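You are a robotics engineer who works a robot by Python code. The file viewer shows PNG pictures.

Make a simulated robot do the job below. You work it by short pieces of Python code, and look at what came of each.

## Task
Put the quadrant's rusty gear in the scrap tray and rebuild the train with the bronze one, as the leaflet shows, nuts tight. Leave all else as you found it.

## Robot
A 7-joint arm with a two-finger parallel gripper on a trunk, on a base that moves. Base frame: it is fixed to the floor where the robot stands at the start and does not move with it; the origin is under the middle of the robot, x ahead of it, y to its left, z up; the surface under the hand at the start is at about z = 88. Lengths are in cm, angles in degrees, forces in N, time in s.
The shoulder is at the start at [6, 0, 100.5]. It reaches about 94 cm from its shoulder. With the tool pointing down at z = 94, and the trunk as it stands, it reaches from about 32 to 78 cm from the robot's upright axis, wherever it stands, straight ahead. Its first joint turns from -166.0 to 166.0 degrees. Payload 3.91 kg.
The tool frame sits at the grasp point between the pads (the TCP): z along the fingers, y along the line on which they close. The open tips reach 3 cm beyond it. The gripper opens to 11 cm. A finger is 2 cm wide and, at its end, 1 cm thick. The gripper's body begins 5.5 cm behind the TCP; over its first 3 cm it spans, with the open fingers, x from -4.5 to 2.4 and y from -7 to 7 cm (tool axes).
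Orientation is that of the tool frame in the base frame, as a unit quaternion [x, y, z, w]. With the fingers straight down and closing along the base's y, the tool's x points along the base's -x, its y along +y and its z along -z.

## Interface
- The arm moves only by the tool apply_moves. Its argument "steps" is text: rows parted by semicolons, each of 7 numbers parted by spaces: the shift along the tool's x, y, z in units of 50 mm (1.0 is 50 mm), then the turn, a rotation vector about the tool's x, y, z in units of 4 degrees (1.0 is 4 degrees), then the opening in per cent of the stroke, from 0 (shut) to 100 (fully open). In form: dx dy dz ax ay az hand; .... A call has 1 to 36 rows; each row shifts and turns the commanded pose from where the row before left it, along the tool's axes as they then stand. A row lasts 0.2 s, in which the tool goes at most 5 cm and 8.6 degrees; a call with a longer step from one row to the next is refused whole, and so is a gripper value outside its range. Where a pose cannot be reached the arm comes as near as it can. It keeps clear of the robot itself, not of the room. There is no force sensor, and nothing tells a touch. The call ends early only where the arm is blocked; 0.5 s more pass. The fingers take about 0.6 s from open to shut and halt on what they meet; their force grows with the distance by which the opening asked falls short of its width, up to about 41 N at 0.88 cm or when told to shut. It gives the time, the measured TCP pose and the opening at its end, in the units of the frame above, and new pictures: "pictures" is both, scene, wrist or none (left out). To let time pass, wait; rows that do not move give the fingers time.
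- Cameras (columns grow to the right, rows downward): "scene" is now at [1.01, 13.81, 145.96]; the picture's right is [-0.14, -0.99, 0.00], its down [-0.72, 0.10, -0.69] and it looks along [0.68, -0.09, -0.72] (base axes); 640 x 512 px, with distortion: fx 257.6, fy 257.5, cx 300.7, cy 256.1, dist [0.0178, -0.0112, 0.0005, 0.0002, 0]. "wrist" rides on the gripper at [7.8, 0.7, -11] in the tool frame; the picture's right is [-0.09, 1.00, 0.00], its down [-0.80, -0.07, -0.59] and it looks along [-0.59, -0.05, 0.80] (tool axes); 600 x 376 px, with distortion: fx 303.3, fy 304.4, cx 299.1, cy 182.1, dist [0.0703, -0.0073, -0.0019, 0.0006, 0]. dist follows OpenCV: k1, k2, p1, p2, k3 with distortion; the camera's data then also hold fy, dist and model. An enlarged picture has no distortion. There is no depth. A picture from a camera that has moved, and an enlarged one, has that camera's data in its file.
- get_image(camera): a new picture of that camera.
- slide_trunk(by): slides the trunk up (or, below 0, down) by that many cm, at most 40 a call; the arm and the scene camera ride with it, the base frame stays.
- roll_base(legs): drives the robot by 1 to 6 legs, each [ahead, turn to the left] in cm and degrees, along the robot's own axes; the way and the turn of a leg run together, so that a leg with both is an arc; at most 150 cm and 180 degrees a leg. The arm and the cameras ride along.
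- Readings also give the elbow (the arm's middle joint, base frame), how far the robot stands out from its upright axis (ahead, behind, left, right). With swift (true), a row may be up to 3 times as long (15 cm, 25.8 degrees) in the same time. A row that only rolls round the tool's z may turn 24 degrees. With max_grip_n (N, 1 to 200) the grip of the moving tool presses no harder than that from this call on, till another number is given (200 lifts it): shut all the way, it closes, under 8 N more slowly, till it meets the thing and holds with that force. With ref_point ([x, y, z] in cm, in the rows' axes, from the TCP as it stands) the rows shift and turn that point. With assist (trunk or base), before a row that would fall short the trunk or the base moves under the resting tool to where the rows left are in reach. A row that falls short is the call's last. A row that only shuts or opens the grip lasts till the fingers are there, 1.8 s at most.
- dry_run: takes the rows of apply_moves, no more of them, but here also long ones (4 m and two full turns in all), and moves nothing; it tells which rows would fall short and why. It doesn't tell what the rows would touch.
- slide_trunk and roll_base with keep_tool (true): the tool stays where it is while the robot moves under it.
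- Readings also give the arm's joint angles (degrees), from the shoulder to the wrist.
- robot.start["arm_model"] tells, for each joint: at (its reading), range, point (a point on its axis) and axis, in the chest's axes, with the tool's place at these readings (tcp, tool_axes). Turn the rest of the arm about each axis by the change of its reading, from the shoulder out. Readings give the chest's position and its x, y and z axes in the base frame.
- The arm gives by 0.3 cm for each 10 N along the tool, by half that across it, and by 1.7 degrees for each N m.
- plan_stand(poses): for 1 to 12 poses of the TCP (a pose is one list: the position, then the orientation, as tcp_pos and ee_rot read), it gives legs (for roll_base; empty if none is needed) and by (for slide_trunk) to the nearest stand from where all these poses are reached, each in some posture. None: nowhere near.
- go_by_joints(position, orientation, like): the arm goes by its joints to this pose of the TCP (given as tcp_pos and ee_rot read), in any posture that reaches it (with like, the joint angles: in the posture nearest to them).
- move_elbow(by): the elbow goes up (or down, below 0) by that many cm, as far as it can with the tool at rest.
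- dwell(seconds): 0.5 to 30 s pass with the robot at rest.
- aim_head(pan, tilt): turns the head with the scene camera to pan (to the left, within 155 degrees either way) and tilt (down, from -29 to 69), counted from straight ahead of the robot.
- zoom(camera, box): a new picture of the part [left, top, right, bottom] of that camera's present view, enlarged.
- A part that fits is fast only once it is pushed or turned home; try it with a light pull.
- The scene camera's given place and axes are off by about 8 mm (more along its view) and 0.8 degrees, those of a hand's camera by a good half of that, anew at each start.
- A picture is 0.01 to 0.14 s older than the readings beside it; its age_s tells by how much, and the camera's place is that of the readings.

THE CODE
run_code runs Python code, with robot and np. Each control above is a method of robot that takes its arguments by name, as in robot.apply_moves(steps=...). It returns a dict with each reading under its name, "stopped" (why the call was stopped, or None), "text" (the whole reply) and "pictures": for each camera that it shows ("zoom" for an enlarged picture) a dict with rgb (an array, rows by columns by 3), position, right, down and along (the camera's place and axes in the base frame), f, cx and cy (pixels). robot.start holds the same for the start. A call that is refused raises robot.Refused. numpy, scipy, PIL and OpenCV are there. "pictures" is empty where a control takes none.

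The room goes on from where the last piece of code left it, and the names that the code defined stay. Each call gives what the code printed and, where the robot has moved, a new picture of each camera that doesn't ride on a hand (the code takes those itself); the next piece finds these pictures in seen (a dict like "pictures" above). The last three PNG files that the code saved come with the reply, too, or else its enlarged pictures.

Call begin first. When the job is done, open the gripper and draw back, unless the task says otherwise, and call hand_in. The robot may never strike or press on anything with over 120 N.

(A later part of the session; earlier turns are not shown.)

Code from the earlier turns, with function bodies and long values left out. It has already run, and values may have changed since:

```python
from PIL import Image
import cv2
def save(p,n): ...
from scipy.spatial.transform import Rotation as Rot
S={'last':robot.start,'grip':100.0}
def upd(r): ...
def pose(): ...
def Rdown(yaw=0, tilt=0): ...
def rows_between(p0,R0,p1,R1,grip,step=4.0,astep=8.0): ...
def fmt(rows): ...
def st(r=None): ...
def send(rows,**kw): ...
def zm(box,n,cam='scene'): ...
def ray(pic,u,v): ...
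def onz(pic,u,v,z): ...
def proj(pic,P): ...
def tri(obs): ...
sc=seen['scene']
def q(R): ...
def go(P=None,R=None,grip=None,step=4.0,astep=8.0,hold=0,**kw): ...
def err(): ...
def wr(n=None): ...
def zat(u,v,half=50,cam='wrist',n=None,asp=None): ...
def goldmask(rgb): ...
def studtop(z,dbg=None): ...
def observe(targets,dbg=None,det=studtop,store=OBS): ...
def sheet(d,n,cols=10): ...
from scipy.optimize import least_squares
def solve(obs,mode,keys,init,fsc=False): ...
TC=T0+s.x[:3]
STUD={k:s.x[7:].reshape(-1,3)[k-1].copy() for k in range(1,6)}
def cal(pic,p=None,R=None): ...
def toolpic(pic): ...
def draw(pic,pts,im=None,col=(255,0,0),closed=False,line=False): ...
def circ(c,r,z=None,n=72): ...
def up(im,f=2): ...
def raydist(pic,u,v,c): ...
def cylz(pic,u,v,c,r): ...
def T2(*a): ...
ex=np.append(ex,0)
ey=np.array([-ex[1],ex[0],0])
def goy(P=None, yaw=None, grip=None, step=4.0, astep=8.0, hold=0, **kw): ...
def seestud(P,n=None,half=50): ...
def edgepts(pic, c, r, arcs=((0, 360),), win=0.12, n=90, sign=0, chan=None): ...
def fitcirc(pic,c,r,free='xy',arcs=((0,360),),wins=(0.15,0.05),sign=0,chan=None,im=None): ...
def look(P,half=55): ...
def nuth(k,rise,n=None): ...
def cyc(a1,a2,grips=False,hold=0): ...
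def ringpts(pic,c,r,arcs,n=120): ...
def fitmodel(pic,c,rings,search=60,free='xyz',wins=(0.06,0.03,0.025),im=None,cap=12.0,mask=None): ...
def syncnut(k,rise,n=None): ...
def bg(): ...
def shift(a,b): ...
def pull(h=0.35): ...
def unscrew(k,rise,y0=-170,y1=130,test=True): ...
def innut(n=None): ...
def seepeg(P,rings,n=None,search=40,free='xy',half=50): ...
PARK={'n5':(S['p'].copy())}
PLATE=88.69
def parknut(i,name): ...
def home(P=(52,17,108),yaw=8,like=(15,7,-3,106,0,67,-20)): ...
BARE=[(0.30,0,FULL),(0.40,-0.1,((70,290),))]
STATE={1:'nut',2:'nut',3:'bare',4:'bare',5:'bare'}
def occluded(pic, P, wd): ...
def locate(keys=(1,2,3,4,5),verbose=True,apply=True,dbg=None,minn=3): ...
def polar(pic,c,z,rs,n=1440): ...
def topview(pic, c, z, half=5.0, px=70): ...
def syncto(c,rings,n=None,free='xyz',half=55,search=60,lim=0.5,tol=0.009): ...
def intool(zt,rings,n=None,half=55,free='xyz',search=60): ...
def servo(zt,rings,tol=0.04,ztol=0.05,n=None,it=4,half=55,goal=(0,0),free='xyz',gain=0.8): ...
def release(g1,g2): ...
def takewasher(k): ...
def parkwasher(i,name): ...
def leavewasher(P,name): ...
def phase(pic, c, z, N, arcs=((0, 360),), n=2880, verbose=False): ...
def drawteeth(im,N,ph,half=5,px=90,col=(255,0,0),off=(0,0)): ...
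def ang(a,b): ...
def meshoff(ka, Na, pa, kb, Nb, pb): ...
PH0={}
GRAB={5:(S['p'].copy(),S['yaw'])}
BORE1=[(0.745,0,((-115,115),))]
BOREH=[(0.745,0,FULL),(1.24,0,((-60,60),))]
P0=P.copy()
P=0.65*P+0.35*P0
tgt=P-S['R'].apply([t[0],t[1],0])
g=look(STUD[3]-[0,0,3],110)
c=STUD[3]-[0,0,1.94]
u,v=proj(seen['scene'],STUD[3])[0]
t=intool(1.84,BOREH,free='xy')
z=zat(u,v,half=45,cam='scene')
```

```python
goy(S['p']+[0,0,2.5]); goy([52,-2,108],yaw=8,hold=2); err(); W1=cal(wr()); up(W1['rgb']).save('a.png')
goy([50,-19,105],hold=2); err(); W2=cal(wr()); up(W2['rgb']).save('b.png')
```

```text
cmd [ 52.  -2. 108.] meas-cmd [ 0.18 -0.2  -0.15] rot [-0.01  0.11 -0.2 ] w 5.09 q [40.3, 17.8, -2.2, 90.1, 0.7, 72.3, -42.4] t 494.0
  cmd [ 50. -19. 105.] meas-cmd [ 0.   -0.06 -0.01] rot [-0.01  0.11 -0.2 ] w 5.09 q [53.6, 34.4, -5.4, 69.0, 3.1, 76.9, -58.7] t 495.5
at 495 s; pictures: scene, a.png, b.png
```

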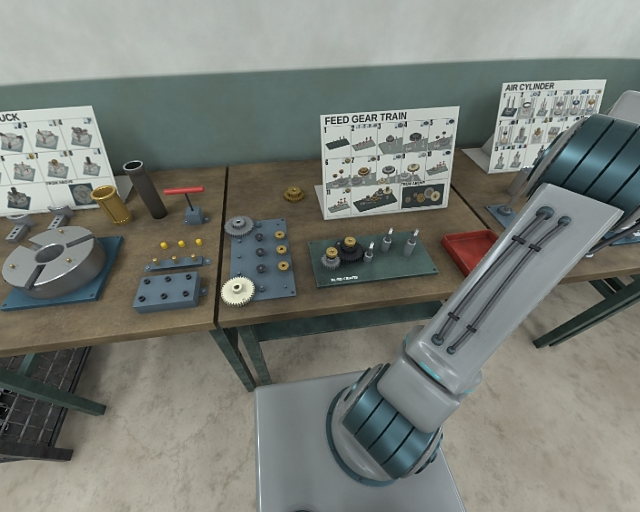

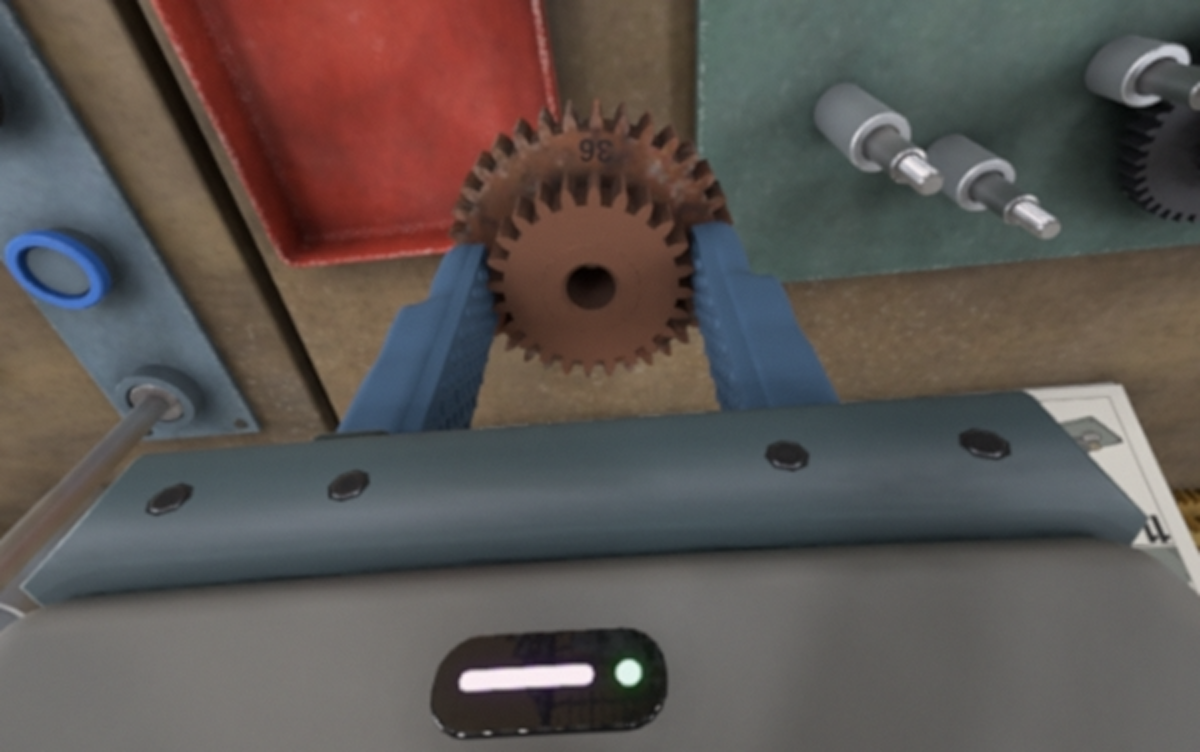

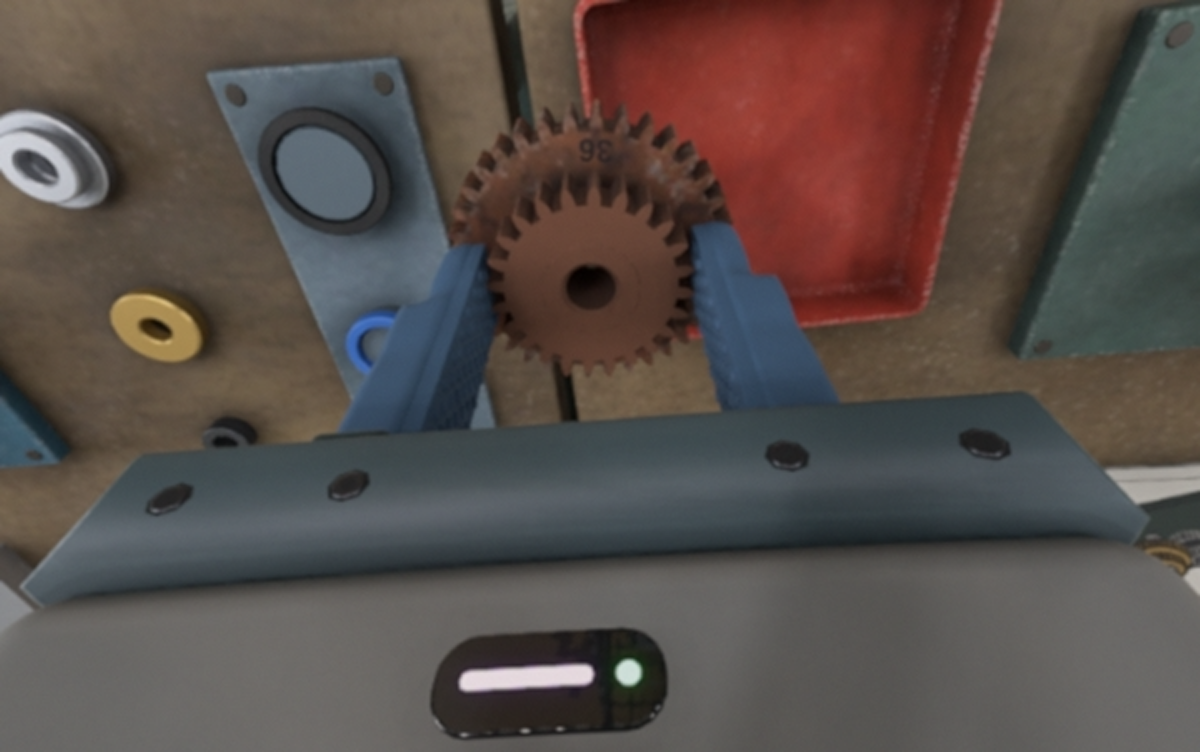

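```python
a=tri([(W1,145,132),(sc,372.5,234.8)]); b=tri([(W2,462,156),(sc,330.9,243.8)]); c=tri([(W2,289,2.5),(sc,397.8,266.6)]); print(a.round(1),b.round(1),c.round(1))
a=onz(W1,145,132,91.2); b=onz(W2,462,156,91.2); c=onz(W2,289,2.5,91.2); print(a.round(1),b.round(1),c.round(1))
TR=(b+c)/2; print(TR)
goy([TR[0],TR[1],103]); goy([TR[0],TR[1],94.3],step=1.5,hold=2); err()
wr('a.png'); u,v=proj(seen['scene'],[TR[0],TR[1],90])[0]; z=zat(u,v,half=50,cam='scene'); save(z,'b.png')
```

```text
[ 60.5 -18.   89.8] [57.  -3.2 91.3] [ 45.3 -19.9  91. ]
[ 59.7 -17.2  91.2] [57.3 -3.  91.2] [ 45.4 -19.7  91.2]
[ 51.35459879 -11.37213429  91.2       ]
  cmd [ 51.35 -11.37  94.3 ] meas-cmd [-0.01 -0.06 -0.1 ] rot [-0.01  0.11 -0.2 ] w 5.09 q [47.3, 32.4, -4.5, 90.8, 2.8, 57.1, -52.5] t 498.5
at 499 s; pictures: scene, a.png, b.png
```

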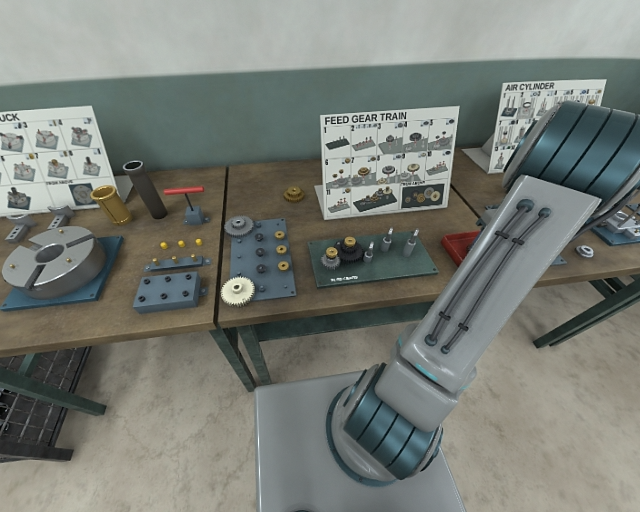

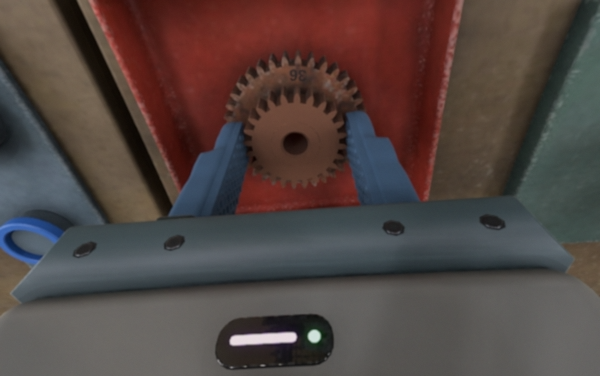

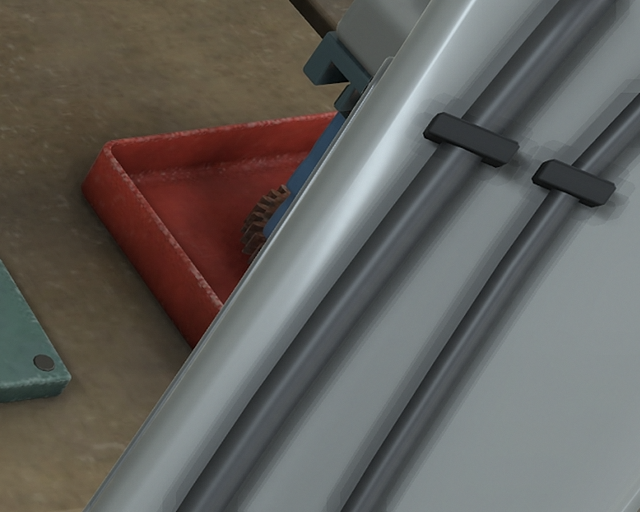

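```python
def view(): return robot.zoom(camera='wrist',box=[0,0,600,376])['pictures']['zoom']
def zflow(a,b,zplane,mask=None):
    # camera's drop between two wrist views, from features lying near zplane
    ga=cv2.cvtColor(a['rgb'],cv2.COLOR_RGB2GRAY); gb=cv2.cvtColor(b['rgb'],cv2.COLOR_RGB2GRAY)
    m=np.zeros_like(ga); m[5:185,5:595]=255; m[30:,165:435]=0
    p=cv2.goodFeaturesToTrack(ga,150,0.01,7,mask=m); q_,ok,_=cv2.calcOpticalFlowPyrLK(ga,gb,p,None,winSize=(21,21),maxLevel=2)
    p=p[ok[:,0]==1][:,0]; q_=q_[ok[:,0]==1][:,0]; ca=cal(a)
    Pw=np.array([onz(ca,u,v,zplane) for u,v in p])
    def res(x):
        cb=dict(ca); cb['position']=ca['position']+x; return (proj(cb,Pw)-q_).ravel()
    return least_squares(res,np.zeros(3),loss='cauchy',f_scale=0.2).x
goy(S['p']-[0,0,0.6],step=0.3,hold=2)
for i in range(5):
    a=view(); goy(S['p']-[0,0,0.2],hold=2); b=view(); d=zflow(a,b,89.0); print(S['p'].round(2),d.round(3),S['last']['tcp_pos'])
    if d[2]>-0.08: break
intool(1.84,BOREH,free='xy')
```

```text
[ 51.35 -11.37  93.5 ] [ 0.021 -0.029 -0.183] [51.47, -11.48, 93.35]
[ 51.35 -11.37  93.3 ] [ 0.013  0.091 -0.176] [51.37, -11.56, 93.13]
[ 51.35 -11.37  93.1 ] [ 0.032 -0.033 -0.207] [51.42, -11.42, 92.98]
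[ 51.35 -11.37  92.9 ] [ 0.013 -0.046 -0.139] [51.33, -11.59, 92.85]
[ 51.35 -11.37  92.7 ] [-0.038  0.004 -0.011] [51.3, -11.57, 92.84]
  part in tool [-0.018  0.004  1.84 ] fit 0.0049 [0.0055, -0.0003]
at 503 s; pictures: scene, 964_zoom.png, 966_zoom.png, 968_zoom.png
```

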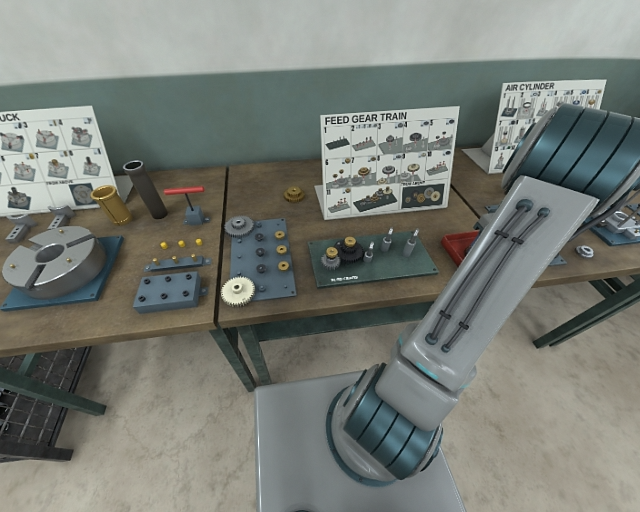

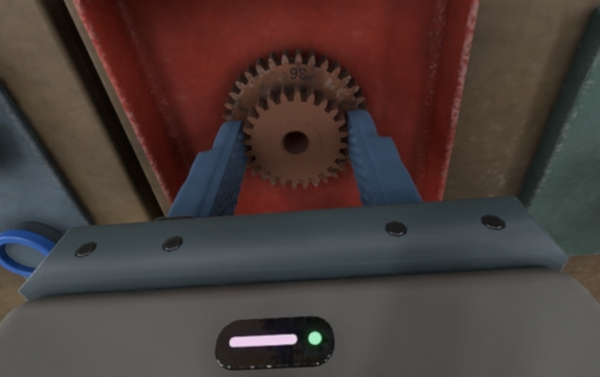

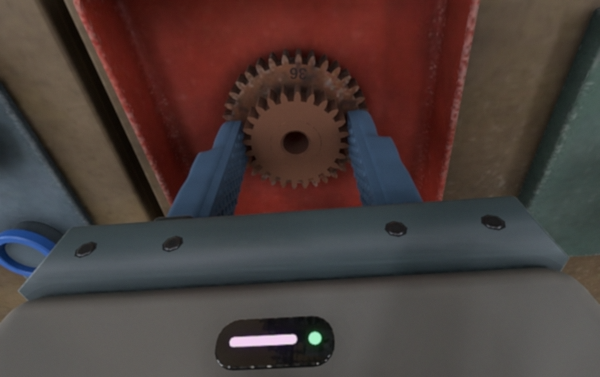

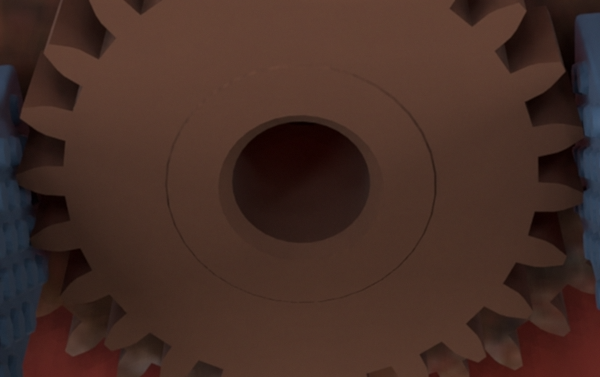

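```python
goy(S['p']+[0,0,0.2],hold=1); release(50,58)
goy(S['p']+[0,0,8],step=1.5,hold=1); wr('a.png')
goy(S['p']+[0,0,7]); goy([52,20,108]); goy([60,44,108],yaw=-40); goy([68,43,102],yaw=-82,hold=2); err(); print(S['last']['elbow'])
wr('b.png'); z=robot.zoom(camera='scene',box=[210,80,370,208])['pictures']['zoom']; save(z,'c.png'); ZS=z
```

```text
cmd [ 68.  43. 102.] meas-cmd [ 0.11 -0.08 -0.22] rot [-0.26  0.23 -0.3 ] w 6.41 q [-7.6, 35.9, 2.0, 71.4, -1.3, 73.0, 99.9] t 513.4
[35.32, 32.55, 128.91]
at 513 s; pictures: scene, a.png, b.png, c.png
```

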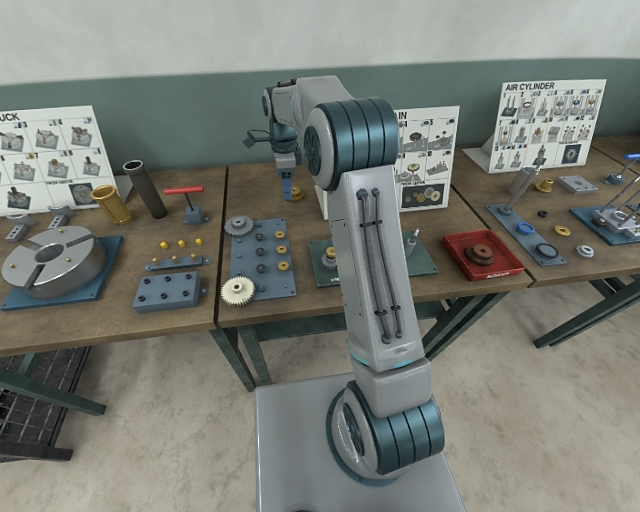

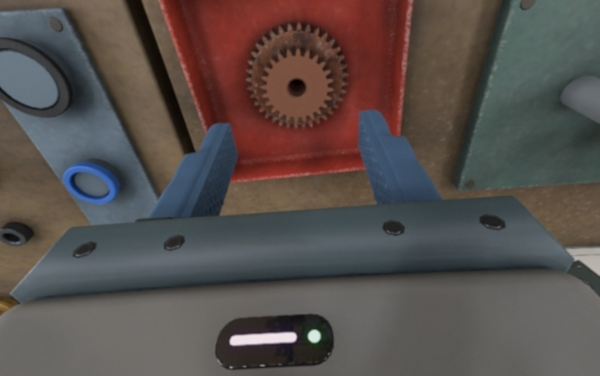

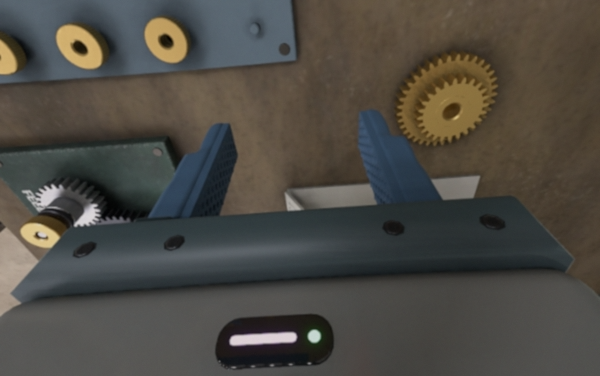

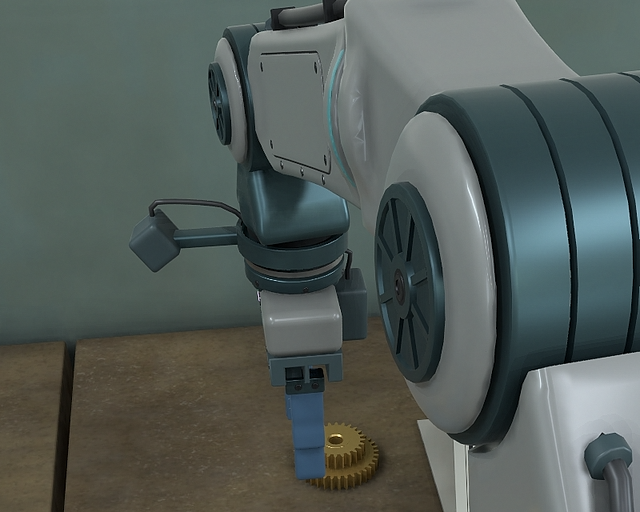

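```python
TABLE=88.2
w=cal(wr()); exu=ex/np.linalg.norm(ex); eyu=ey/np.linalg.norm(ey)
B0=onz(w,451,110,TABLE+2.66); print(B0)
for n,(u,v) in dict(standback=(480,177),boardfoot=(287,191)).items():
    Q=onz(w,u,v,TABLE); print(n,Q.round(1),'lateral gap',((B0-Q)@eyu).round(2))
z=look(B0,70); im=z['rgb'].copy(); x=fitmodel(z,B0,BOREH,free='xy',im=im); print(x); up(im,1.5).save('a.png'); Z1=z; B1=x[0]
p1=np.array([B1[0]-1,B1[1]+1.5,98.0])
print(robot.dry_run(steps=fmt(rows_between(S['p'],S['R'],p1,S['R'],58)))['text'])
```

```text
[79.98107747 41.2779478  90.86      ]
standback [86.6 33.4 88.2] lateral gap 8.73
boardfoot [67.4 30.7 88.2] lateral gap 8.79
(array([80.12310545, 41.14039511, 90.86      ]), 0.007127527991279969, [0.004, 0.0058])
every row is in reach
at 513 s; pictures: scene, a.png
```

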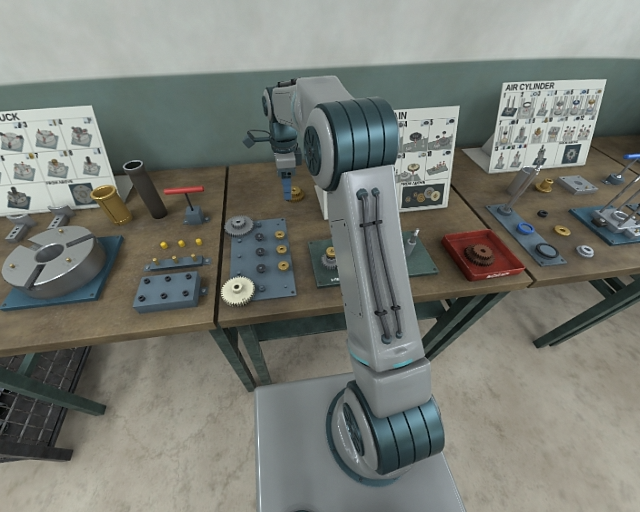

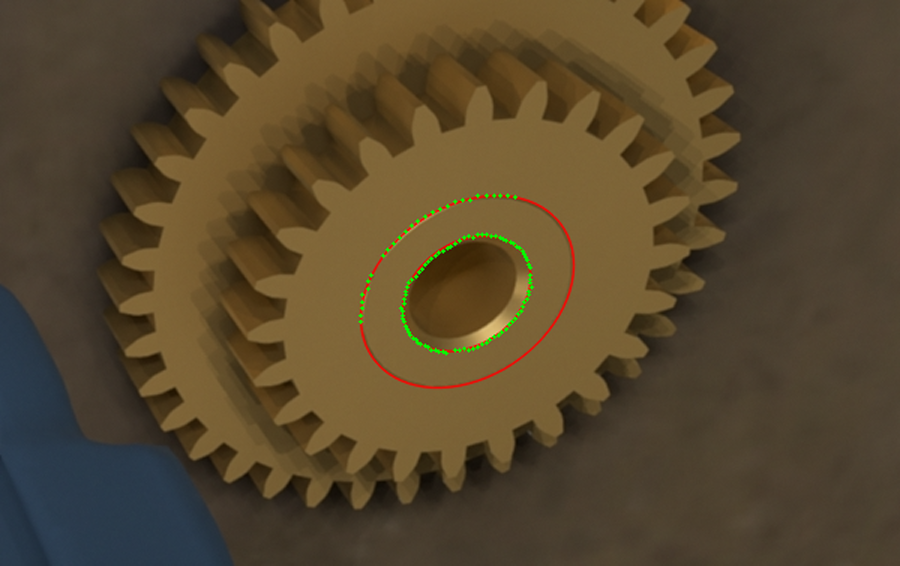

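```python
goy([B1[0]-1,B1[1]+1.5,98.0],step=2,hold=2); err(); print(S['last']['elbow'])
z=look(B1,90); im=z['rgb'].copy(); x=fitmodel(z,B1,BOREH,free='xy',im=im); print(x); up(im,1.5).save('a.png')
B2=tri([(Z1,*proj(Z1,B1)[0]),(z,*proj(z,x[0])[0])]); print(B2)
print(fitmodel(z,B1,BOREH,free='xyz'))
c=x[0]; zz=look(c,120)
for dz in (-0.15,0,0.15):
    cc=onz(z,*proj(z,c)[0],c[2]+dz); print(dz,phase(zz,cc,cc[2]-0.06,24),phase(zz,cc,cc[2]-1.46,36,((20,170),)))
im=topview(zz,c,c[2]-0.06,5,90); drawteeth(im,24,phase(zz,c,c[2]-0.06,24)[0]); Image.fromarray(im).save('b.png')
z=robot.zoom(camera='scene',box=[220,100,380,228])['pictures']['zoom']; save(z,'c.png')
```

```text
cmd [79.12 42.64 98.  ] meas-cmd [ 0.14 -0.16 -0.22] rot [-0.25  0.06 -0.13] w 6.41 q [-5.7, 62.5, 1.0, 27.6, -1.1, 90.1, 96.3] t 515.3
[45.28, 34.27, 114.64]
(array([80.07261897, 41.12007309, 90.86      ]), 0.003327305754890708, [0.0014, 0.0018])
[80.0654815  41.17968075 90.97027774]
(array([80.06957059, 41.14525533, 90.91679772]), 0.0030669892295943635, [-0.0008, 0.0005])
-0.15 (np.float64(14.990539726405729), np.float64(0.29263821123478373)) (np.float64(4.947070411257206), np.float64(0.28663982817596423))
0 (np.float64(14.994784292612083), np.float64(0.2855863875544207)) (np.float64(4.946012305900882), np.float64(0.2780383239288505))
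0.15 (np.float64(14.997573689428588), np.float64(0.2768570964374871)) (np.float64(4.947858891829714), np.float64(0.2635361262893799))
at 515 s; pictures: scene, a.png, b.png, c.png
```

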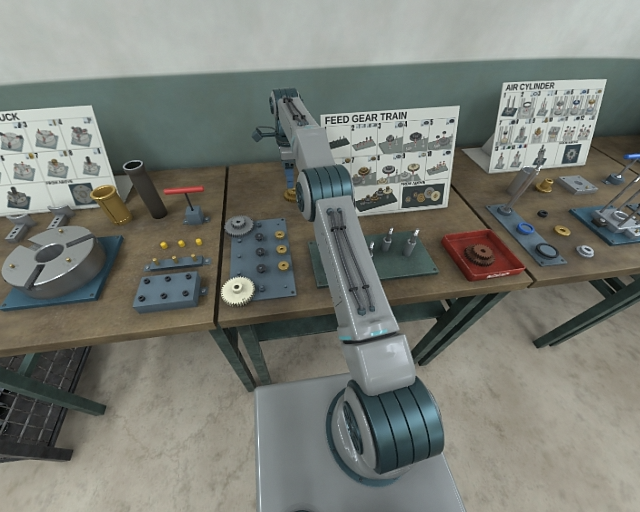

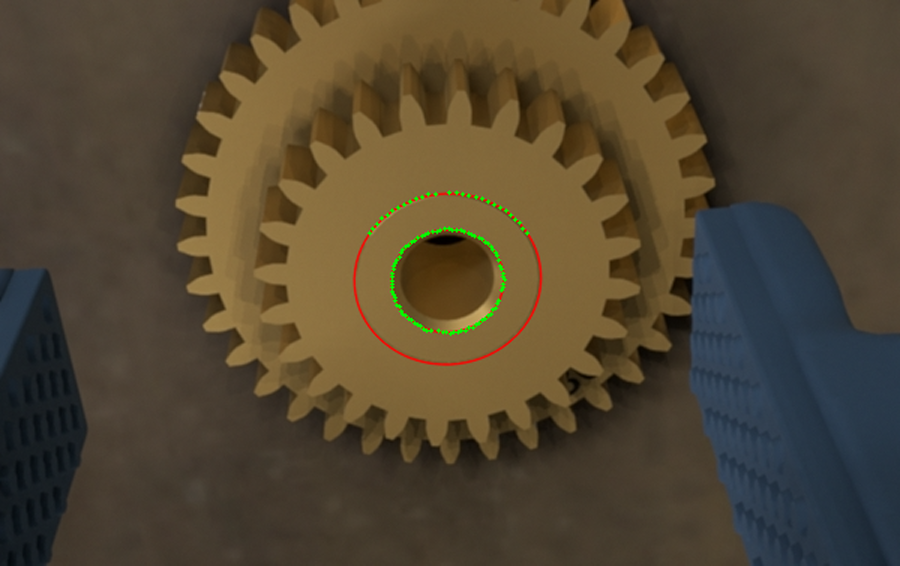

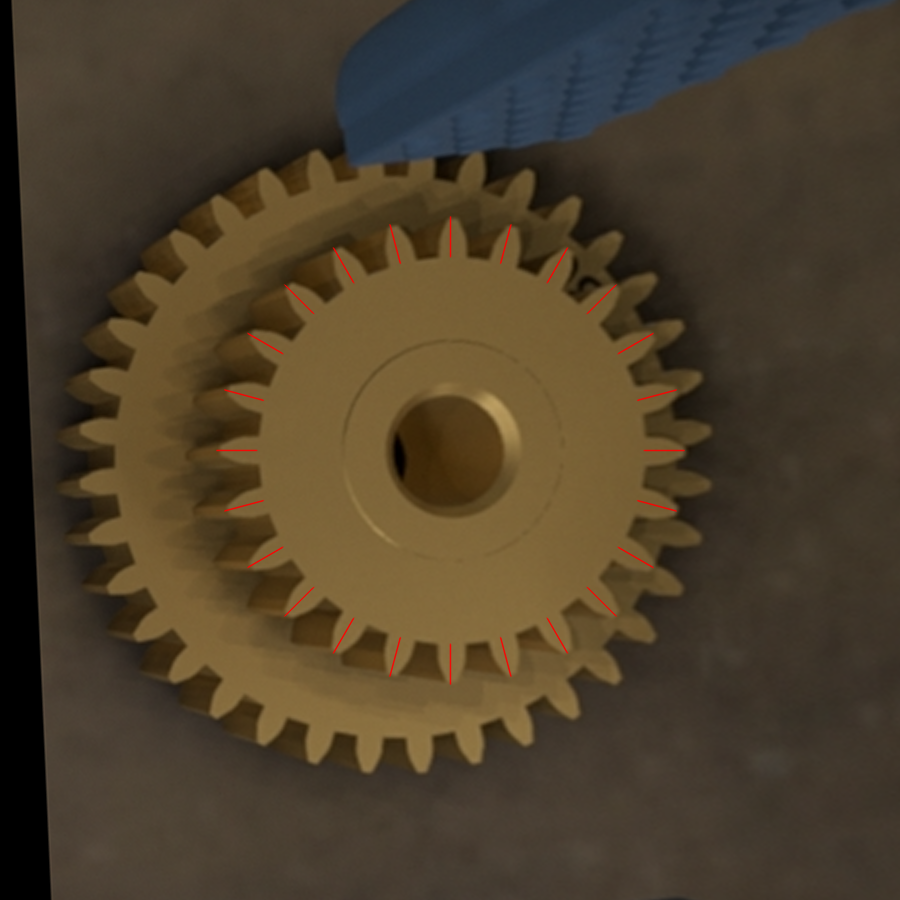

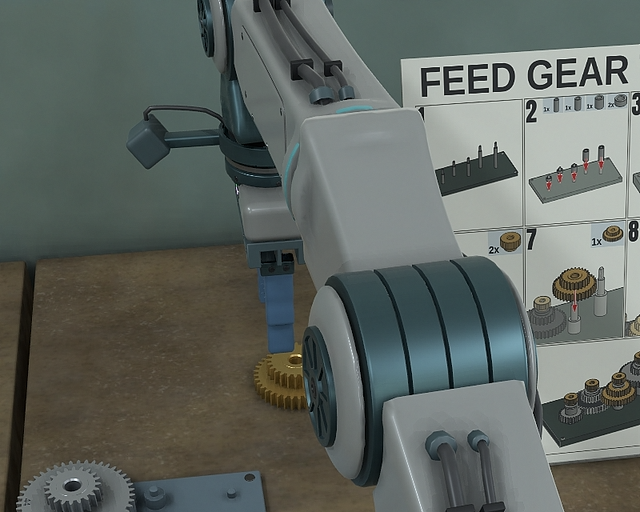

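```python
c=np.array([80.07,41.16,90.95])
goy(c+[0,0,6.0],yaw=-82.5,step=1,hold=2); err()
goy(c+[0,0,3.6],step=0.8,hold=2); t=intool(3.6,BOREH); t=intool(3.6,BOREH,free='xy')
goy(c+S['R'].apply([t[0],t[1],0])*0.8+[0,0,1.9],step=0.5,hold=2); intool(1.9,BOREH); servo(1.9,BOREH,free='xy',it=3,tol=0.07,n='a.png'); err(); print(S['last']['elbow'])
z=robot.zoom(camera='scene',box=[220,100,380,228])['pictures']['zoom']; save(z,'c.png'); wr('b.png');
```

```text
cmd [80.07 41.16 96.95] meas-cmd [ 0.26 -0.17 -0.17] rot [-0.26  0.23 -0.12] w 6.41 q [-4.4, 65.5, 0.9, 23.4, -1.0, 91.3, 95.4] t 516.4
  part in tool [-0.147  0.055  3.685] fit 0.0028 [0.0026, -0.0041]
  part in tool [-0.105  0.061  3.6  ] fit 0.0034 [-0.0018, -0.0094]
  part in tool [-0.053 -0.019  2.045] fit 0.0026 [0.002, -0.0042]
  part in tool [ 0.022 -0.009  1.9  ] fit 0.0084 [-0.0059, -0.0124]
  cmd [80.13 41.08 92.85] meas-cmd [ 0.09  0.02 -0.16] rot [-0.26  0.23 -0.12] w 6.41 q [-4.4, 64.2, 0.8, 32.5, -0.9, 83.5, 95.4] t 518.9
[45.89, 33.32, 113.59]
at 519 s; pictures: scene, a.png, c.png, b.png
```

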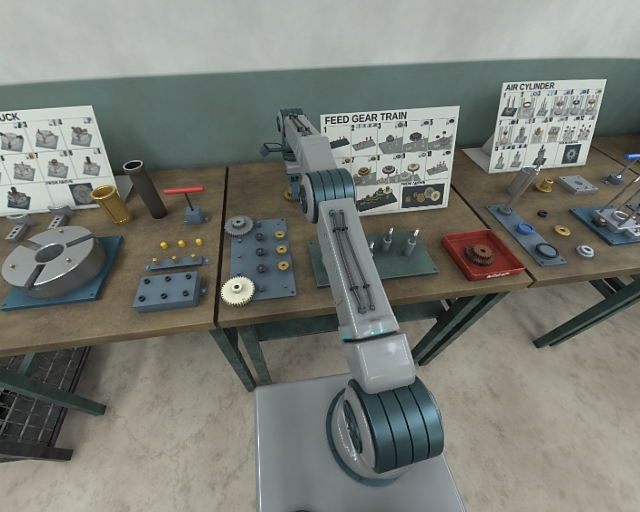

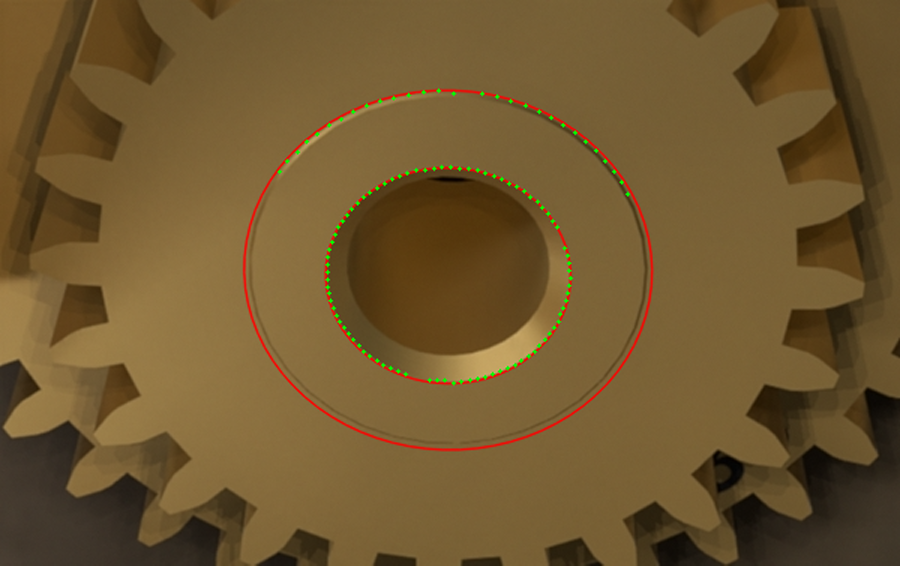

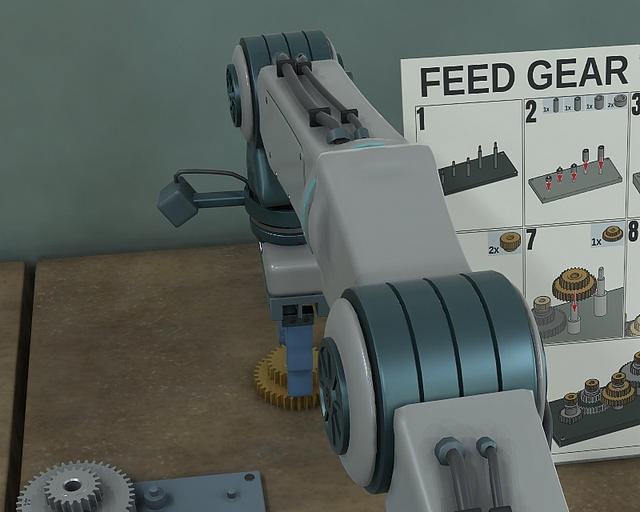

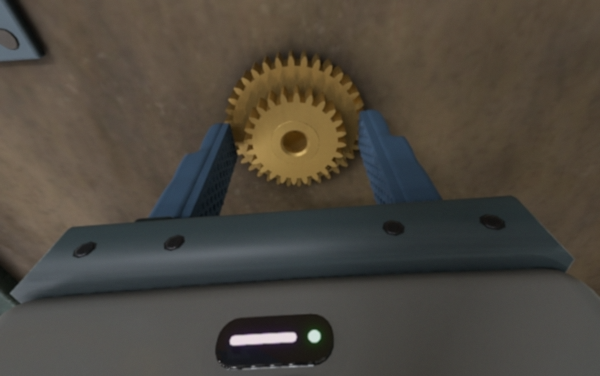

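```python
goy(S['p']-[0,0,0.15],hold=2)
goy(grip=0,hold=2,max_grip_n=200); err(); intool(1.9,BOREH)
goy(S['p']+[0,0,1.0],step=0.25,hold=1); err(); intool(1.9,BOREH)
goy(S['p']+[-1.5,1.0,3.5],step=1); goy([72,43,101],step=1.5); goy([62,41,106],step=2,hold=1); err(); intool(1.9,BOREH,'a.png')
```

```text
cmd [80.13 41.08 92.7 ] meas-cmd [ 0.07 -0.1  -0.08] rot [-0.26  0.23 -0.12] w 5.08 q [-4.4, 64.4, 0.8, 32.3, -0.9, 83.5, 95.5] t 520.6
  part in tool [-0.064  0.016  1.907] fit 0.0025 [0.0019, -0.0036]
  cmd [80.13 41.08 93.7 ] meas-cmd [ 0.09 -0.13 -0.18] rot [-0.27  0.39 -0.12] w 5.08 q [-4.4, 64.5, 0.7, 30.5, -0.8, 85.2, 95.4] t 522.0
  part in tool [-0.062  0.016  1.902] fit 0.0025 [0.0018, -0.0041]
  cmd [ 62.  41. 106.] meas-cmd [ 0.1   0.06 -0.33] rot [-0.27  0.39 -0.12] w 5.08 q [-7.3, 24.3, 2.1, 83.8, -1.0, 72.2, 100.2] t 526.9
  part in tool [-0.068  0.015  1.915] fit 0.0025 [0.0017, -0.0031]
at 527 s; pictures: scene, a.png
```

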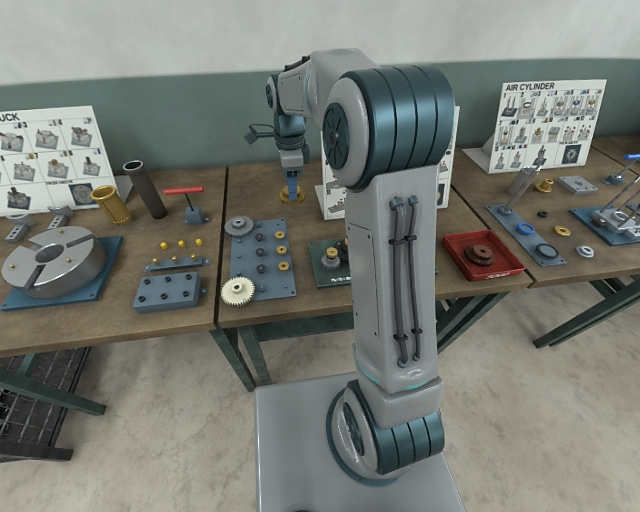

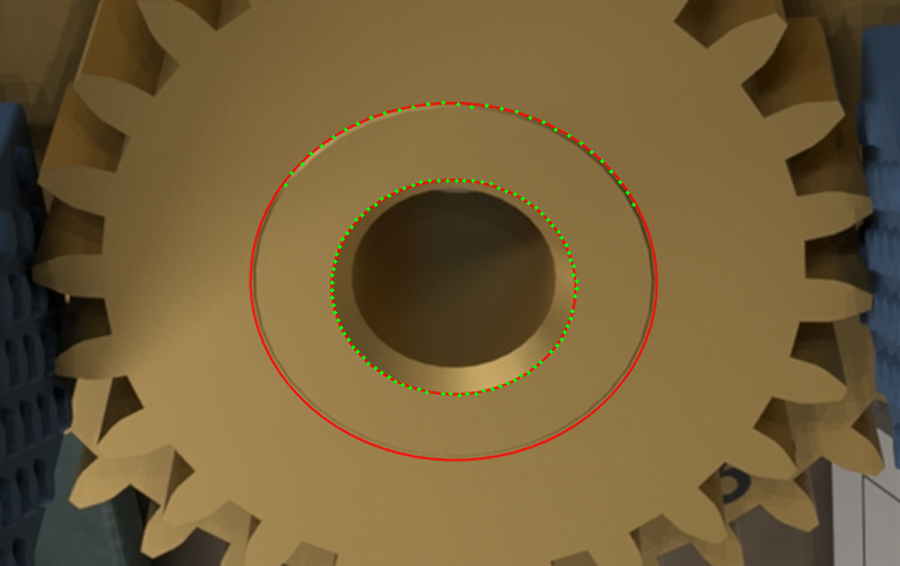

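```python
HELD={'r':3.9,'z':3.4}
_occ=occluded
def occluded(pic,P,wd):
    if _occ(pic,P,wd): return True
    if HELD['r']:
        t=S['R'].inv().apply(P-S['p']); d=t-TC
        for zz in (HELD['z'],HELD['z']+1.2):
            p=TC+d*(zz-TC[2])/d[2]
            if zz<t[2] and np.hypot(p[0],p[1])<HELD['r']+0.45: return True
    return False
goy([53,26,107.5],yaw=-20); goy([STUD[3][0],STUD[3][1],107.5],yaw=39.36,hold=2); err()
locate(); wr('a.png')
t=intool(1.9,BOREH); 
def heldphase(t,N,dz,arcs,half=125):
    c=S['p']+S['R'].apply(t); z=look(c-[0,0,dz],half); a=S['yaw']+180
    return phase(z,c,c[2]-dz,N,tuple((a+p,a+q_) for p,q_ in arcs)),z,c
ph,z,c=heldphase(t,36,1.46,((-60,60),)); print('wheel',ph); print('pinion',heldphase(t,24,0.06,((0,360),))[0])
im=topview(z,c,c[2]-1.46,5,90); drawteeth(im,36,ph[0]); Image.fromarray(im).save('b.png')
```

```text
cmd [ 49.63  20.36 107.5 ] meas-cmd [ 0.   -0.05 -0.07] rot [ 0.03  0.25 -0.35] w 5.08 q [19.1, 2.6, 3.4, 110.8, -0.1, 66.8, -46.7] t 531.0
  only [1, 4]
  part in tool [-0.061  0.015  1.897] fit 0.0027 [0.0024, -0.0043]
wheel (np.float64(6.77956821795215), np.float64(0.2769364927751621))
pinion (np.float64(1.7135557739417449), np.float64(0.2335145969317426))
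at 531 s; pictures: scene, a.png, b.png
```

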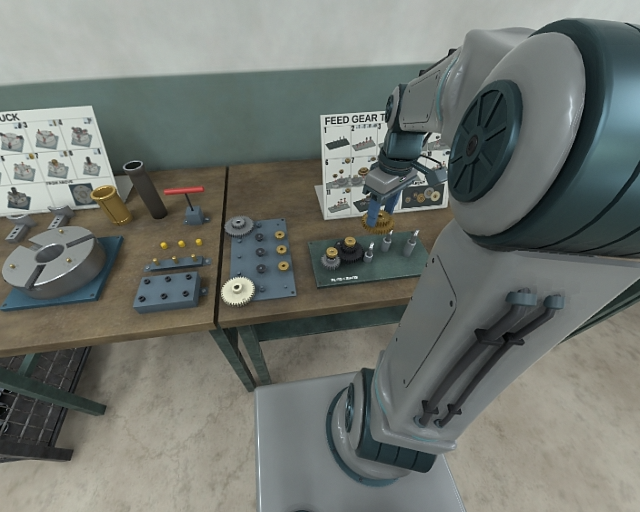

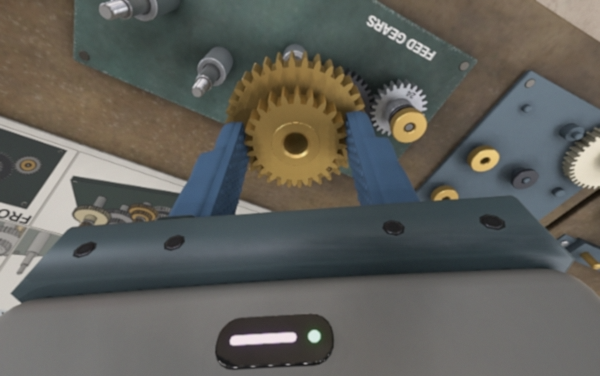

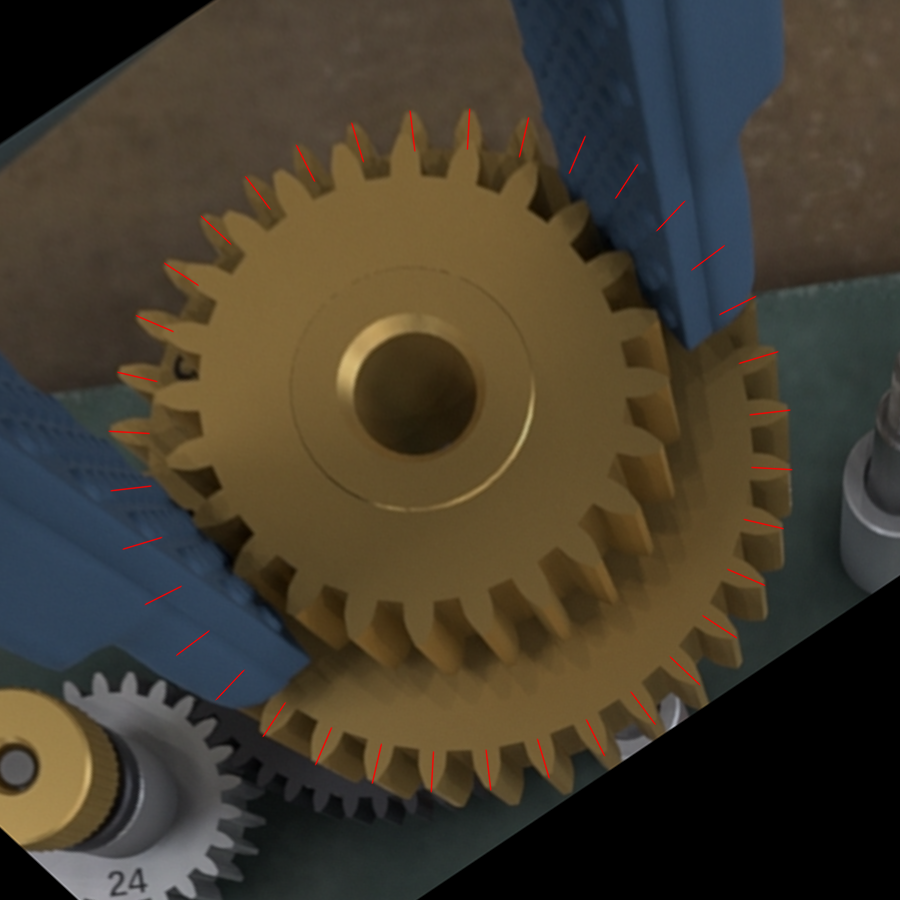

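```python
goy([55,15,107.5],hold=2); locate(); 
g=look(STUD[2]-[0,0,2],90); p2=phase(g,STUD[2],STUD[2][2]-2.0,20,((150,320),)); print(p2,PH0['2p'])
im=topview(g,STUD[2],STUD[2][2]-2.0,5,90); drawteeth(im,20,p2[0]); Image.fromarray(np.clip(im*1.6,0,255).astype(np.uint8)).save('a.png')
off=S['R'].apply([t[0],t[1],0]); base=STUD[3]-off
goy(base+[0,0,11]); goy(base+[0,0,5.2],step=1.0,hold=2); err(); locate(minn=2); wr('b.png')
u,v=proj(seen['scene'],STUD[3])[0]; z=zat(u,v,half=35,cam='scene'); save(z,'c.png')
```

```text
true-cmd [0.099 0.042 0.005] from [1, 2, 3] worst 0.029
(np.float64(11.511852140094813), np.float64(0.12420608131995924)) 11.994032519634903
  cmd [ 49.59  20.31 101.59] meas-cmd [ 0.01 -0.03 -0.2 ] rot [ 0.07  0.15 -0.35] w 5.08 q [18.6, 5.9, 2.8, 117.3, -0.3, 56.9, -46.7] t 534.7
  true-cmd [-0.095  0.038 -0.16 ] from [1, 4, 5] worst 0.075
at 535 s; pictures: scene, a.png, b.png, c.png
```

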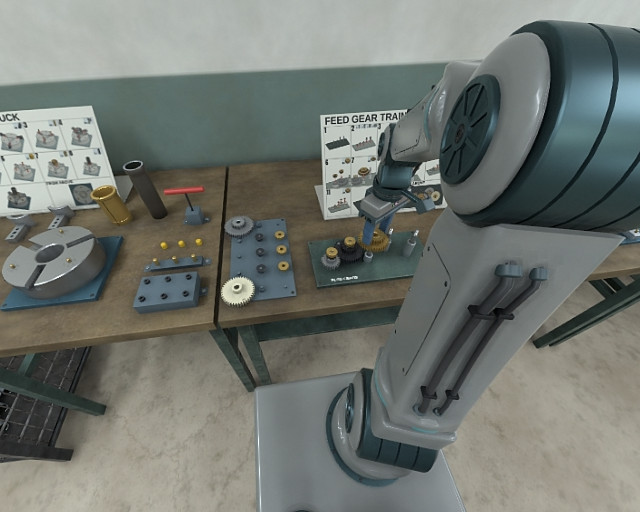

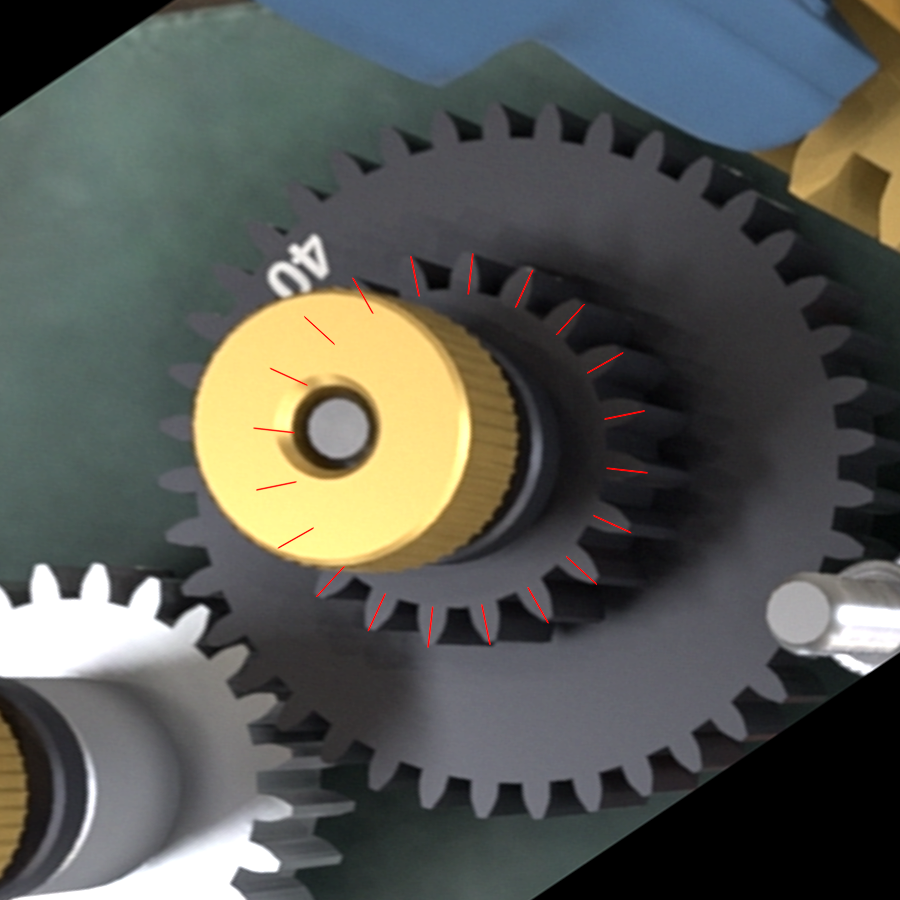

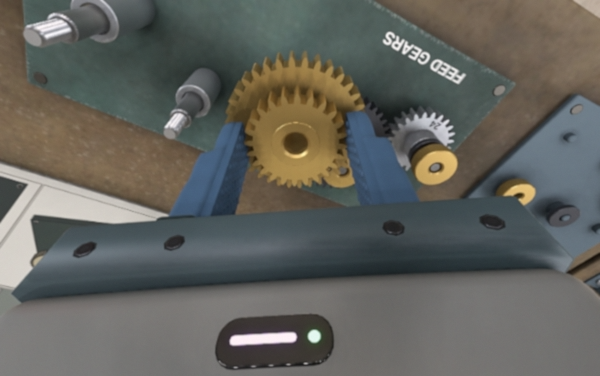

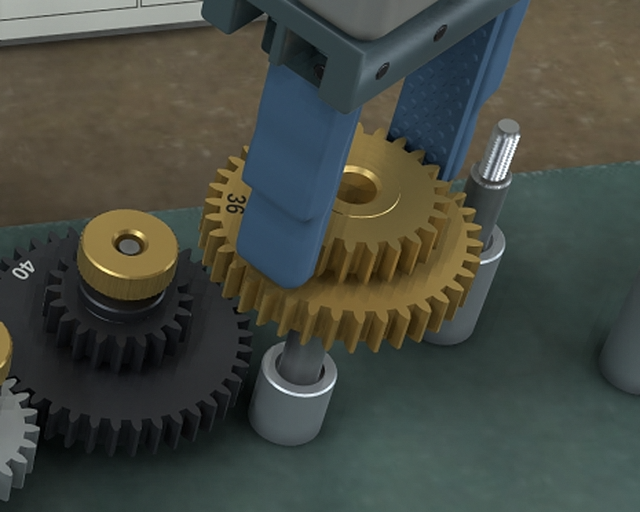

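```python
def locate(keys=(1,2,3,4,5),verbose=True,apply=True,dbg=None,minn=2):
    w=cal(wr()); obs=[]; wd=S['last']['gripper_width']
    for k in keys:
        if STATE[k] is None: continue
        u,v=proj(w,STUD[k])[0]
        if not(15<u<585 and 12<v<195) or occluded(w,STUD[k],wd): continue
        z=cal(zat(u,v)); im=z['rgb'].copy()
        if STATE[k]=='nut':
            c=studtop(z)
            if c is None or np.linalg.norm(proj(z,STUD[k])[0]-c[0])>90: continue
            c=c[0]
        else:
            x=fitmodel(z,STUD[k],BARE,search=45,free='xy',wins=(0.04,0.025),im=im)
            if x[1]>0.016: print('  poor fit',k,x[1]); continue
            c=proj(z,x[0])[0]
        if dbg is not None: dbg.append(np.pad(im,((70,70),(70,70),(0,0)))[int(c[1]):int(c[1])+140,int(c[0]):int(c[0])+140])
        obs.append((k,*ray(z,*c)))
    if len(obs)<minn: print('  only',[o[0] for o in obs]); return None
    def res(x):
        R=Rot.from_euler('z',x[3],degrees=True); out=[]
        for k,o,d in obs:
            o2=S['p']+x[:3]+R.apply(o-S['p']); d2=R.apply(d); v=STUD[k]-o2; out+=list(v-d2*(v@d2))
        return np.array(out+[x[3]*0.02])
    s=least_squares(res,np.zeros(4)); dl=s.x[:3]; rs=np.abs(s.fun).max(); S['dyaw']=s.x[3]
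    if verbose: print('  true-cmd',dl.round(3),'yaw %.2f'%s.x[3],'from',[o[0] for o in obs],'worst %.3f'%rs)
    if apply and rs<0.1: S['p']=S['p']+dl
    return dl
dbg=[]; locate(dbg=dbg); sheet(dbg,'a.png',5)
goy(base+[0,0,4.8],hold=2); locate(apply=False)
goy(base+[0,0,3.8],step=0.25,hold=2); err(); locate(apply=False)
goy(base+[0,0,3.0],step=0.25,hold=2); err(); locate(apply=False); intool(1.9,BOREH,'b.png')
```

```text
true-cmd [-0.     0.02   0.017] yaw -0.35 from [1, 4, 5] worst 0.010
  true-cmd [ 0.084 -0.043 -0.039] yaw -0.35 from [1, 4, 5] worst 0.011
  cmd [ 49.59  20.31 100.19] meas-cmd [ 0.07 -0.19 -0.14] rot [ 0.03  0.25 -0.31] w 5.08 q [18.6, 7.1, 2.7, 118.2, -0.4, 55.0, -46.7] t 536.8
  true-cmd [ 0.055 -0.034  0.009] yaw -0.44 from [1, 4] worst 0.009
  cmd [49.59 20.31 99.39] meas-cmd [ 0.12 -0.07 -0.09] rot [ 0.07  0.15 -0.31] w 5.08 q [18.5, 7.8, 2.7, 118.9, -0.4, 53.5, -46.7] t 538.3
  true-cmd [ 0.001 -0.045 -0.039] yaw -0.59 from [1, 3, 4] worst 0.082
  part in tool [-0.062  0.015  1.899] fit 0.0026 [0.0019, -0.0041]
at 538 s; pictures: scene, a.png, b.png
```

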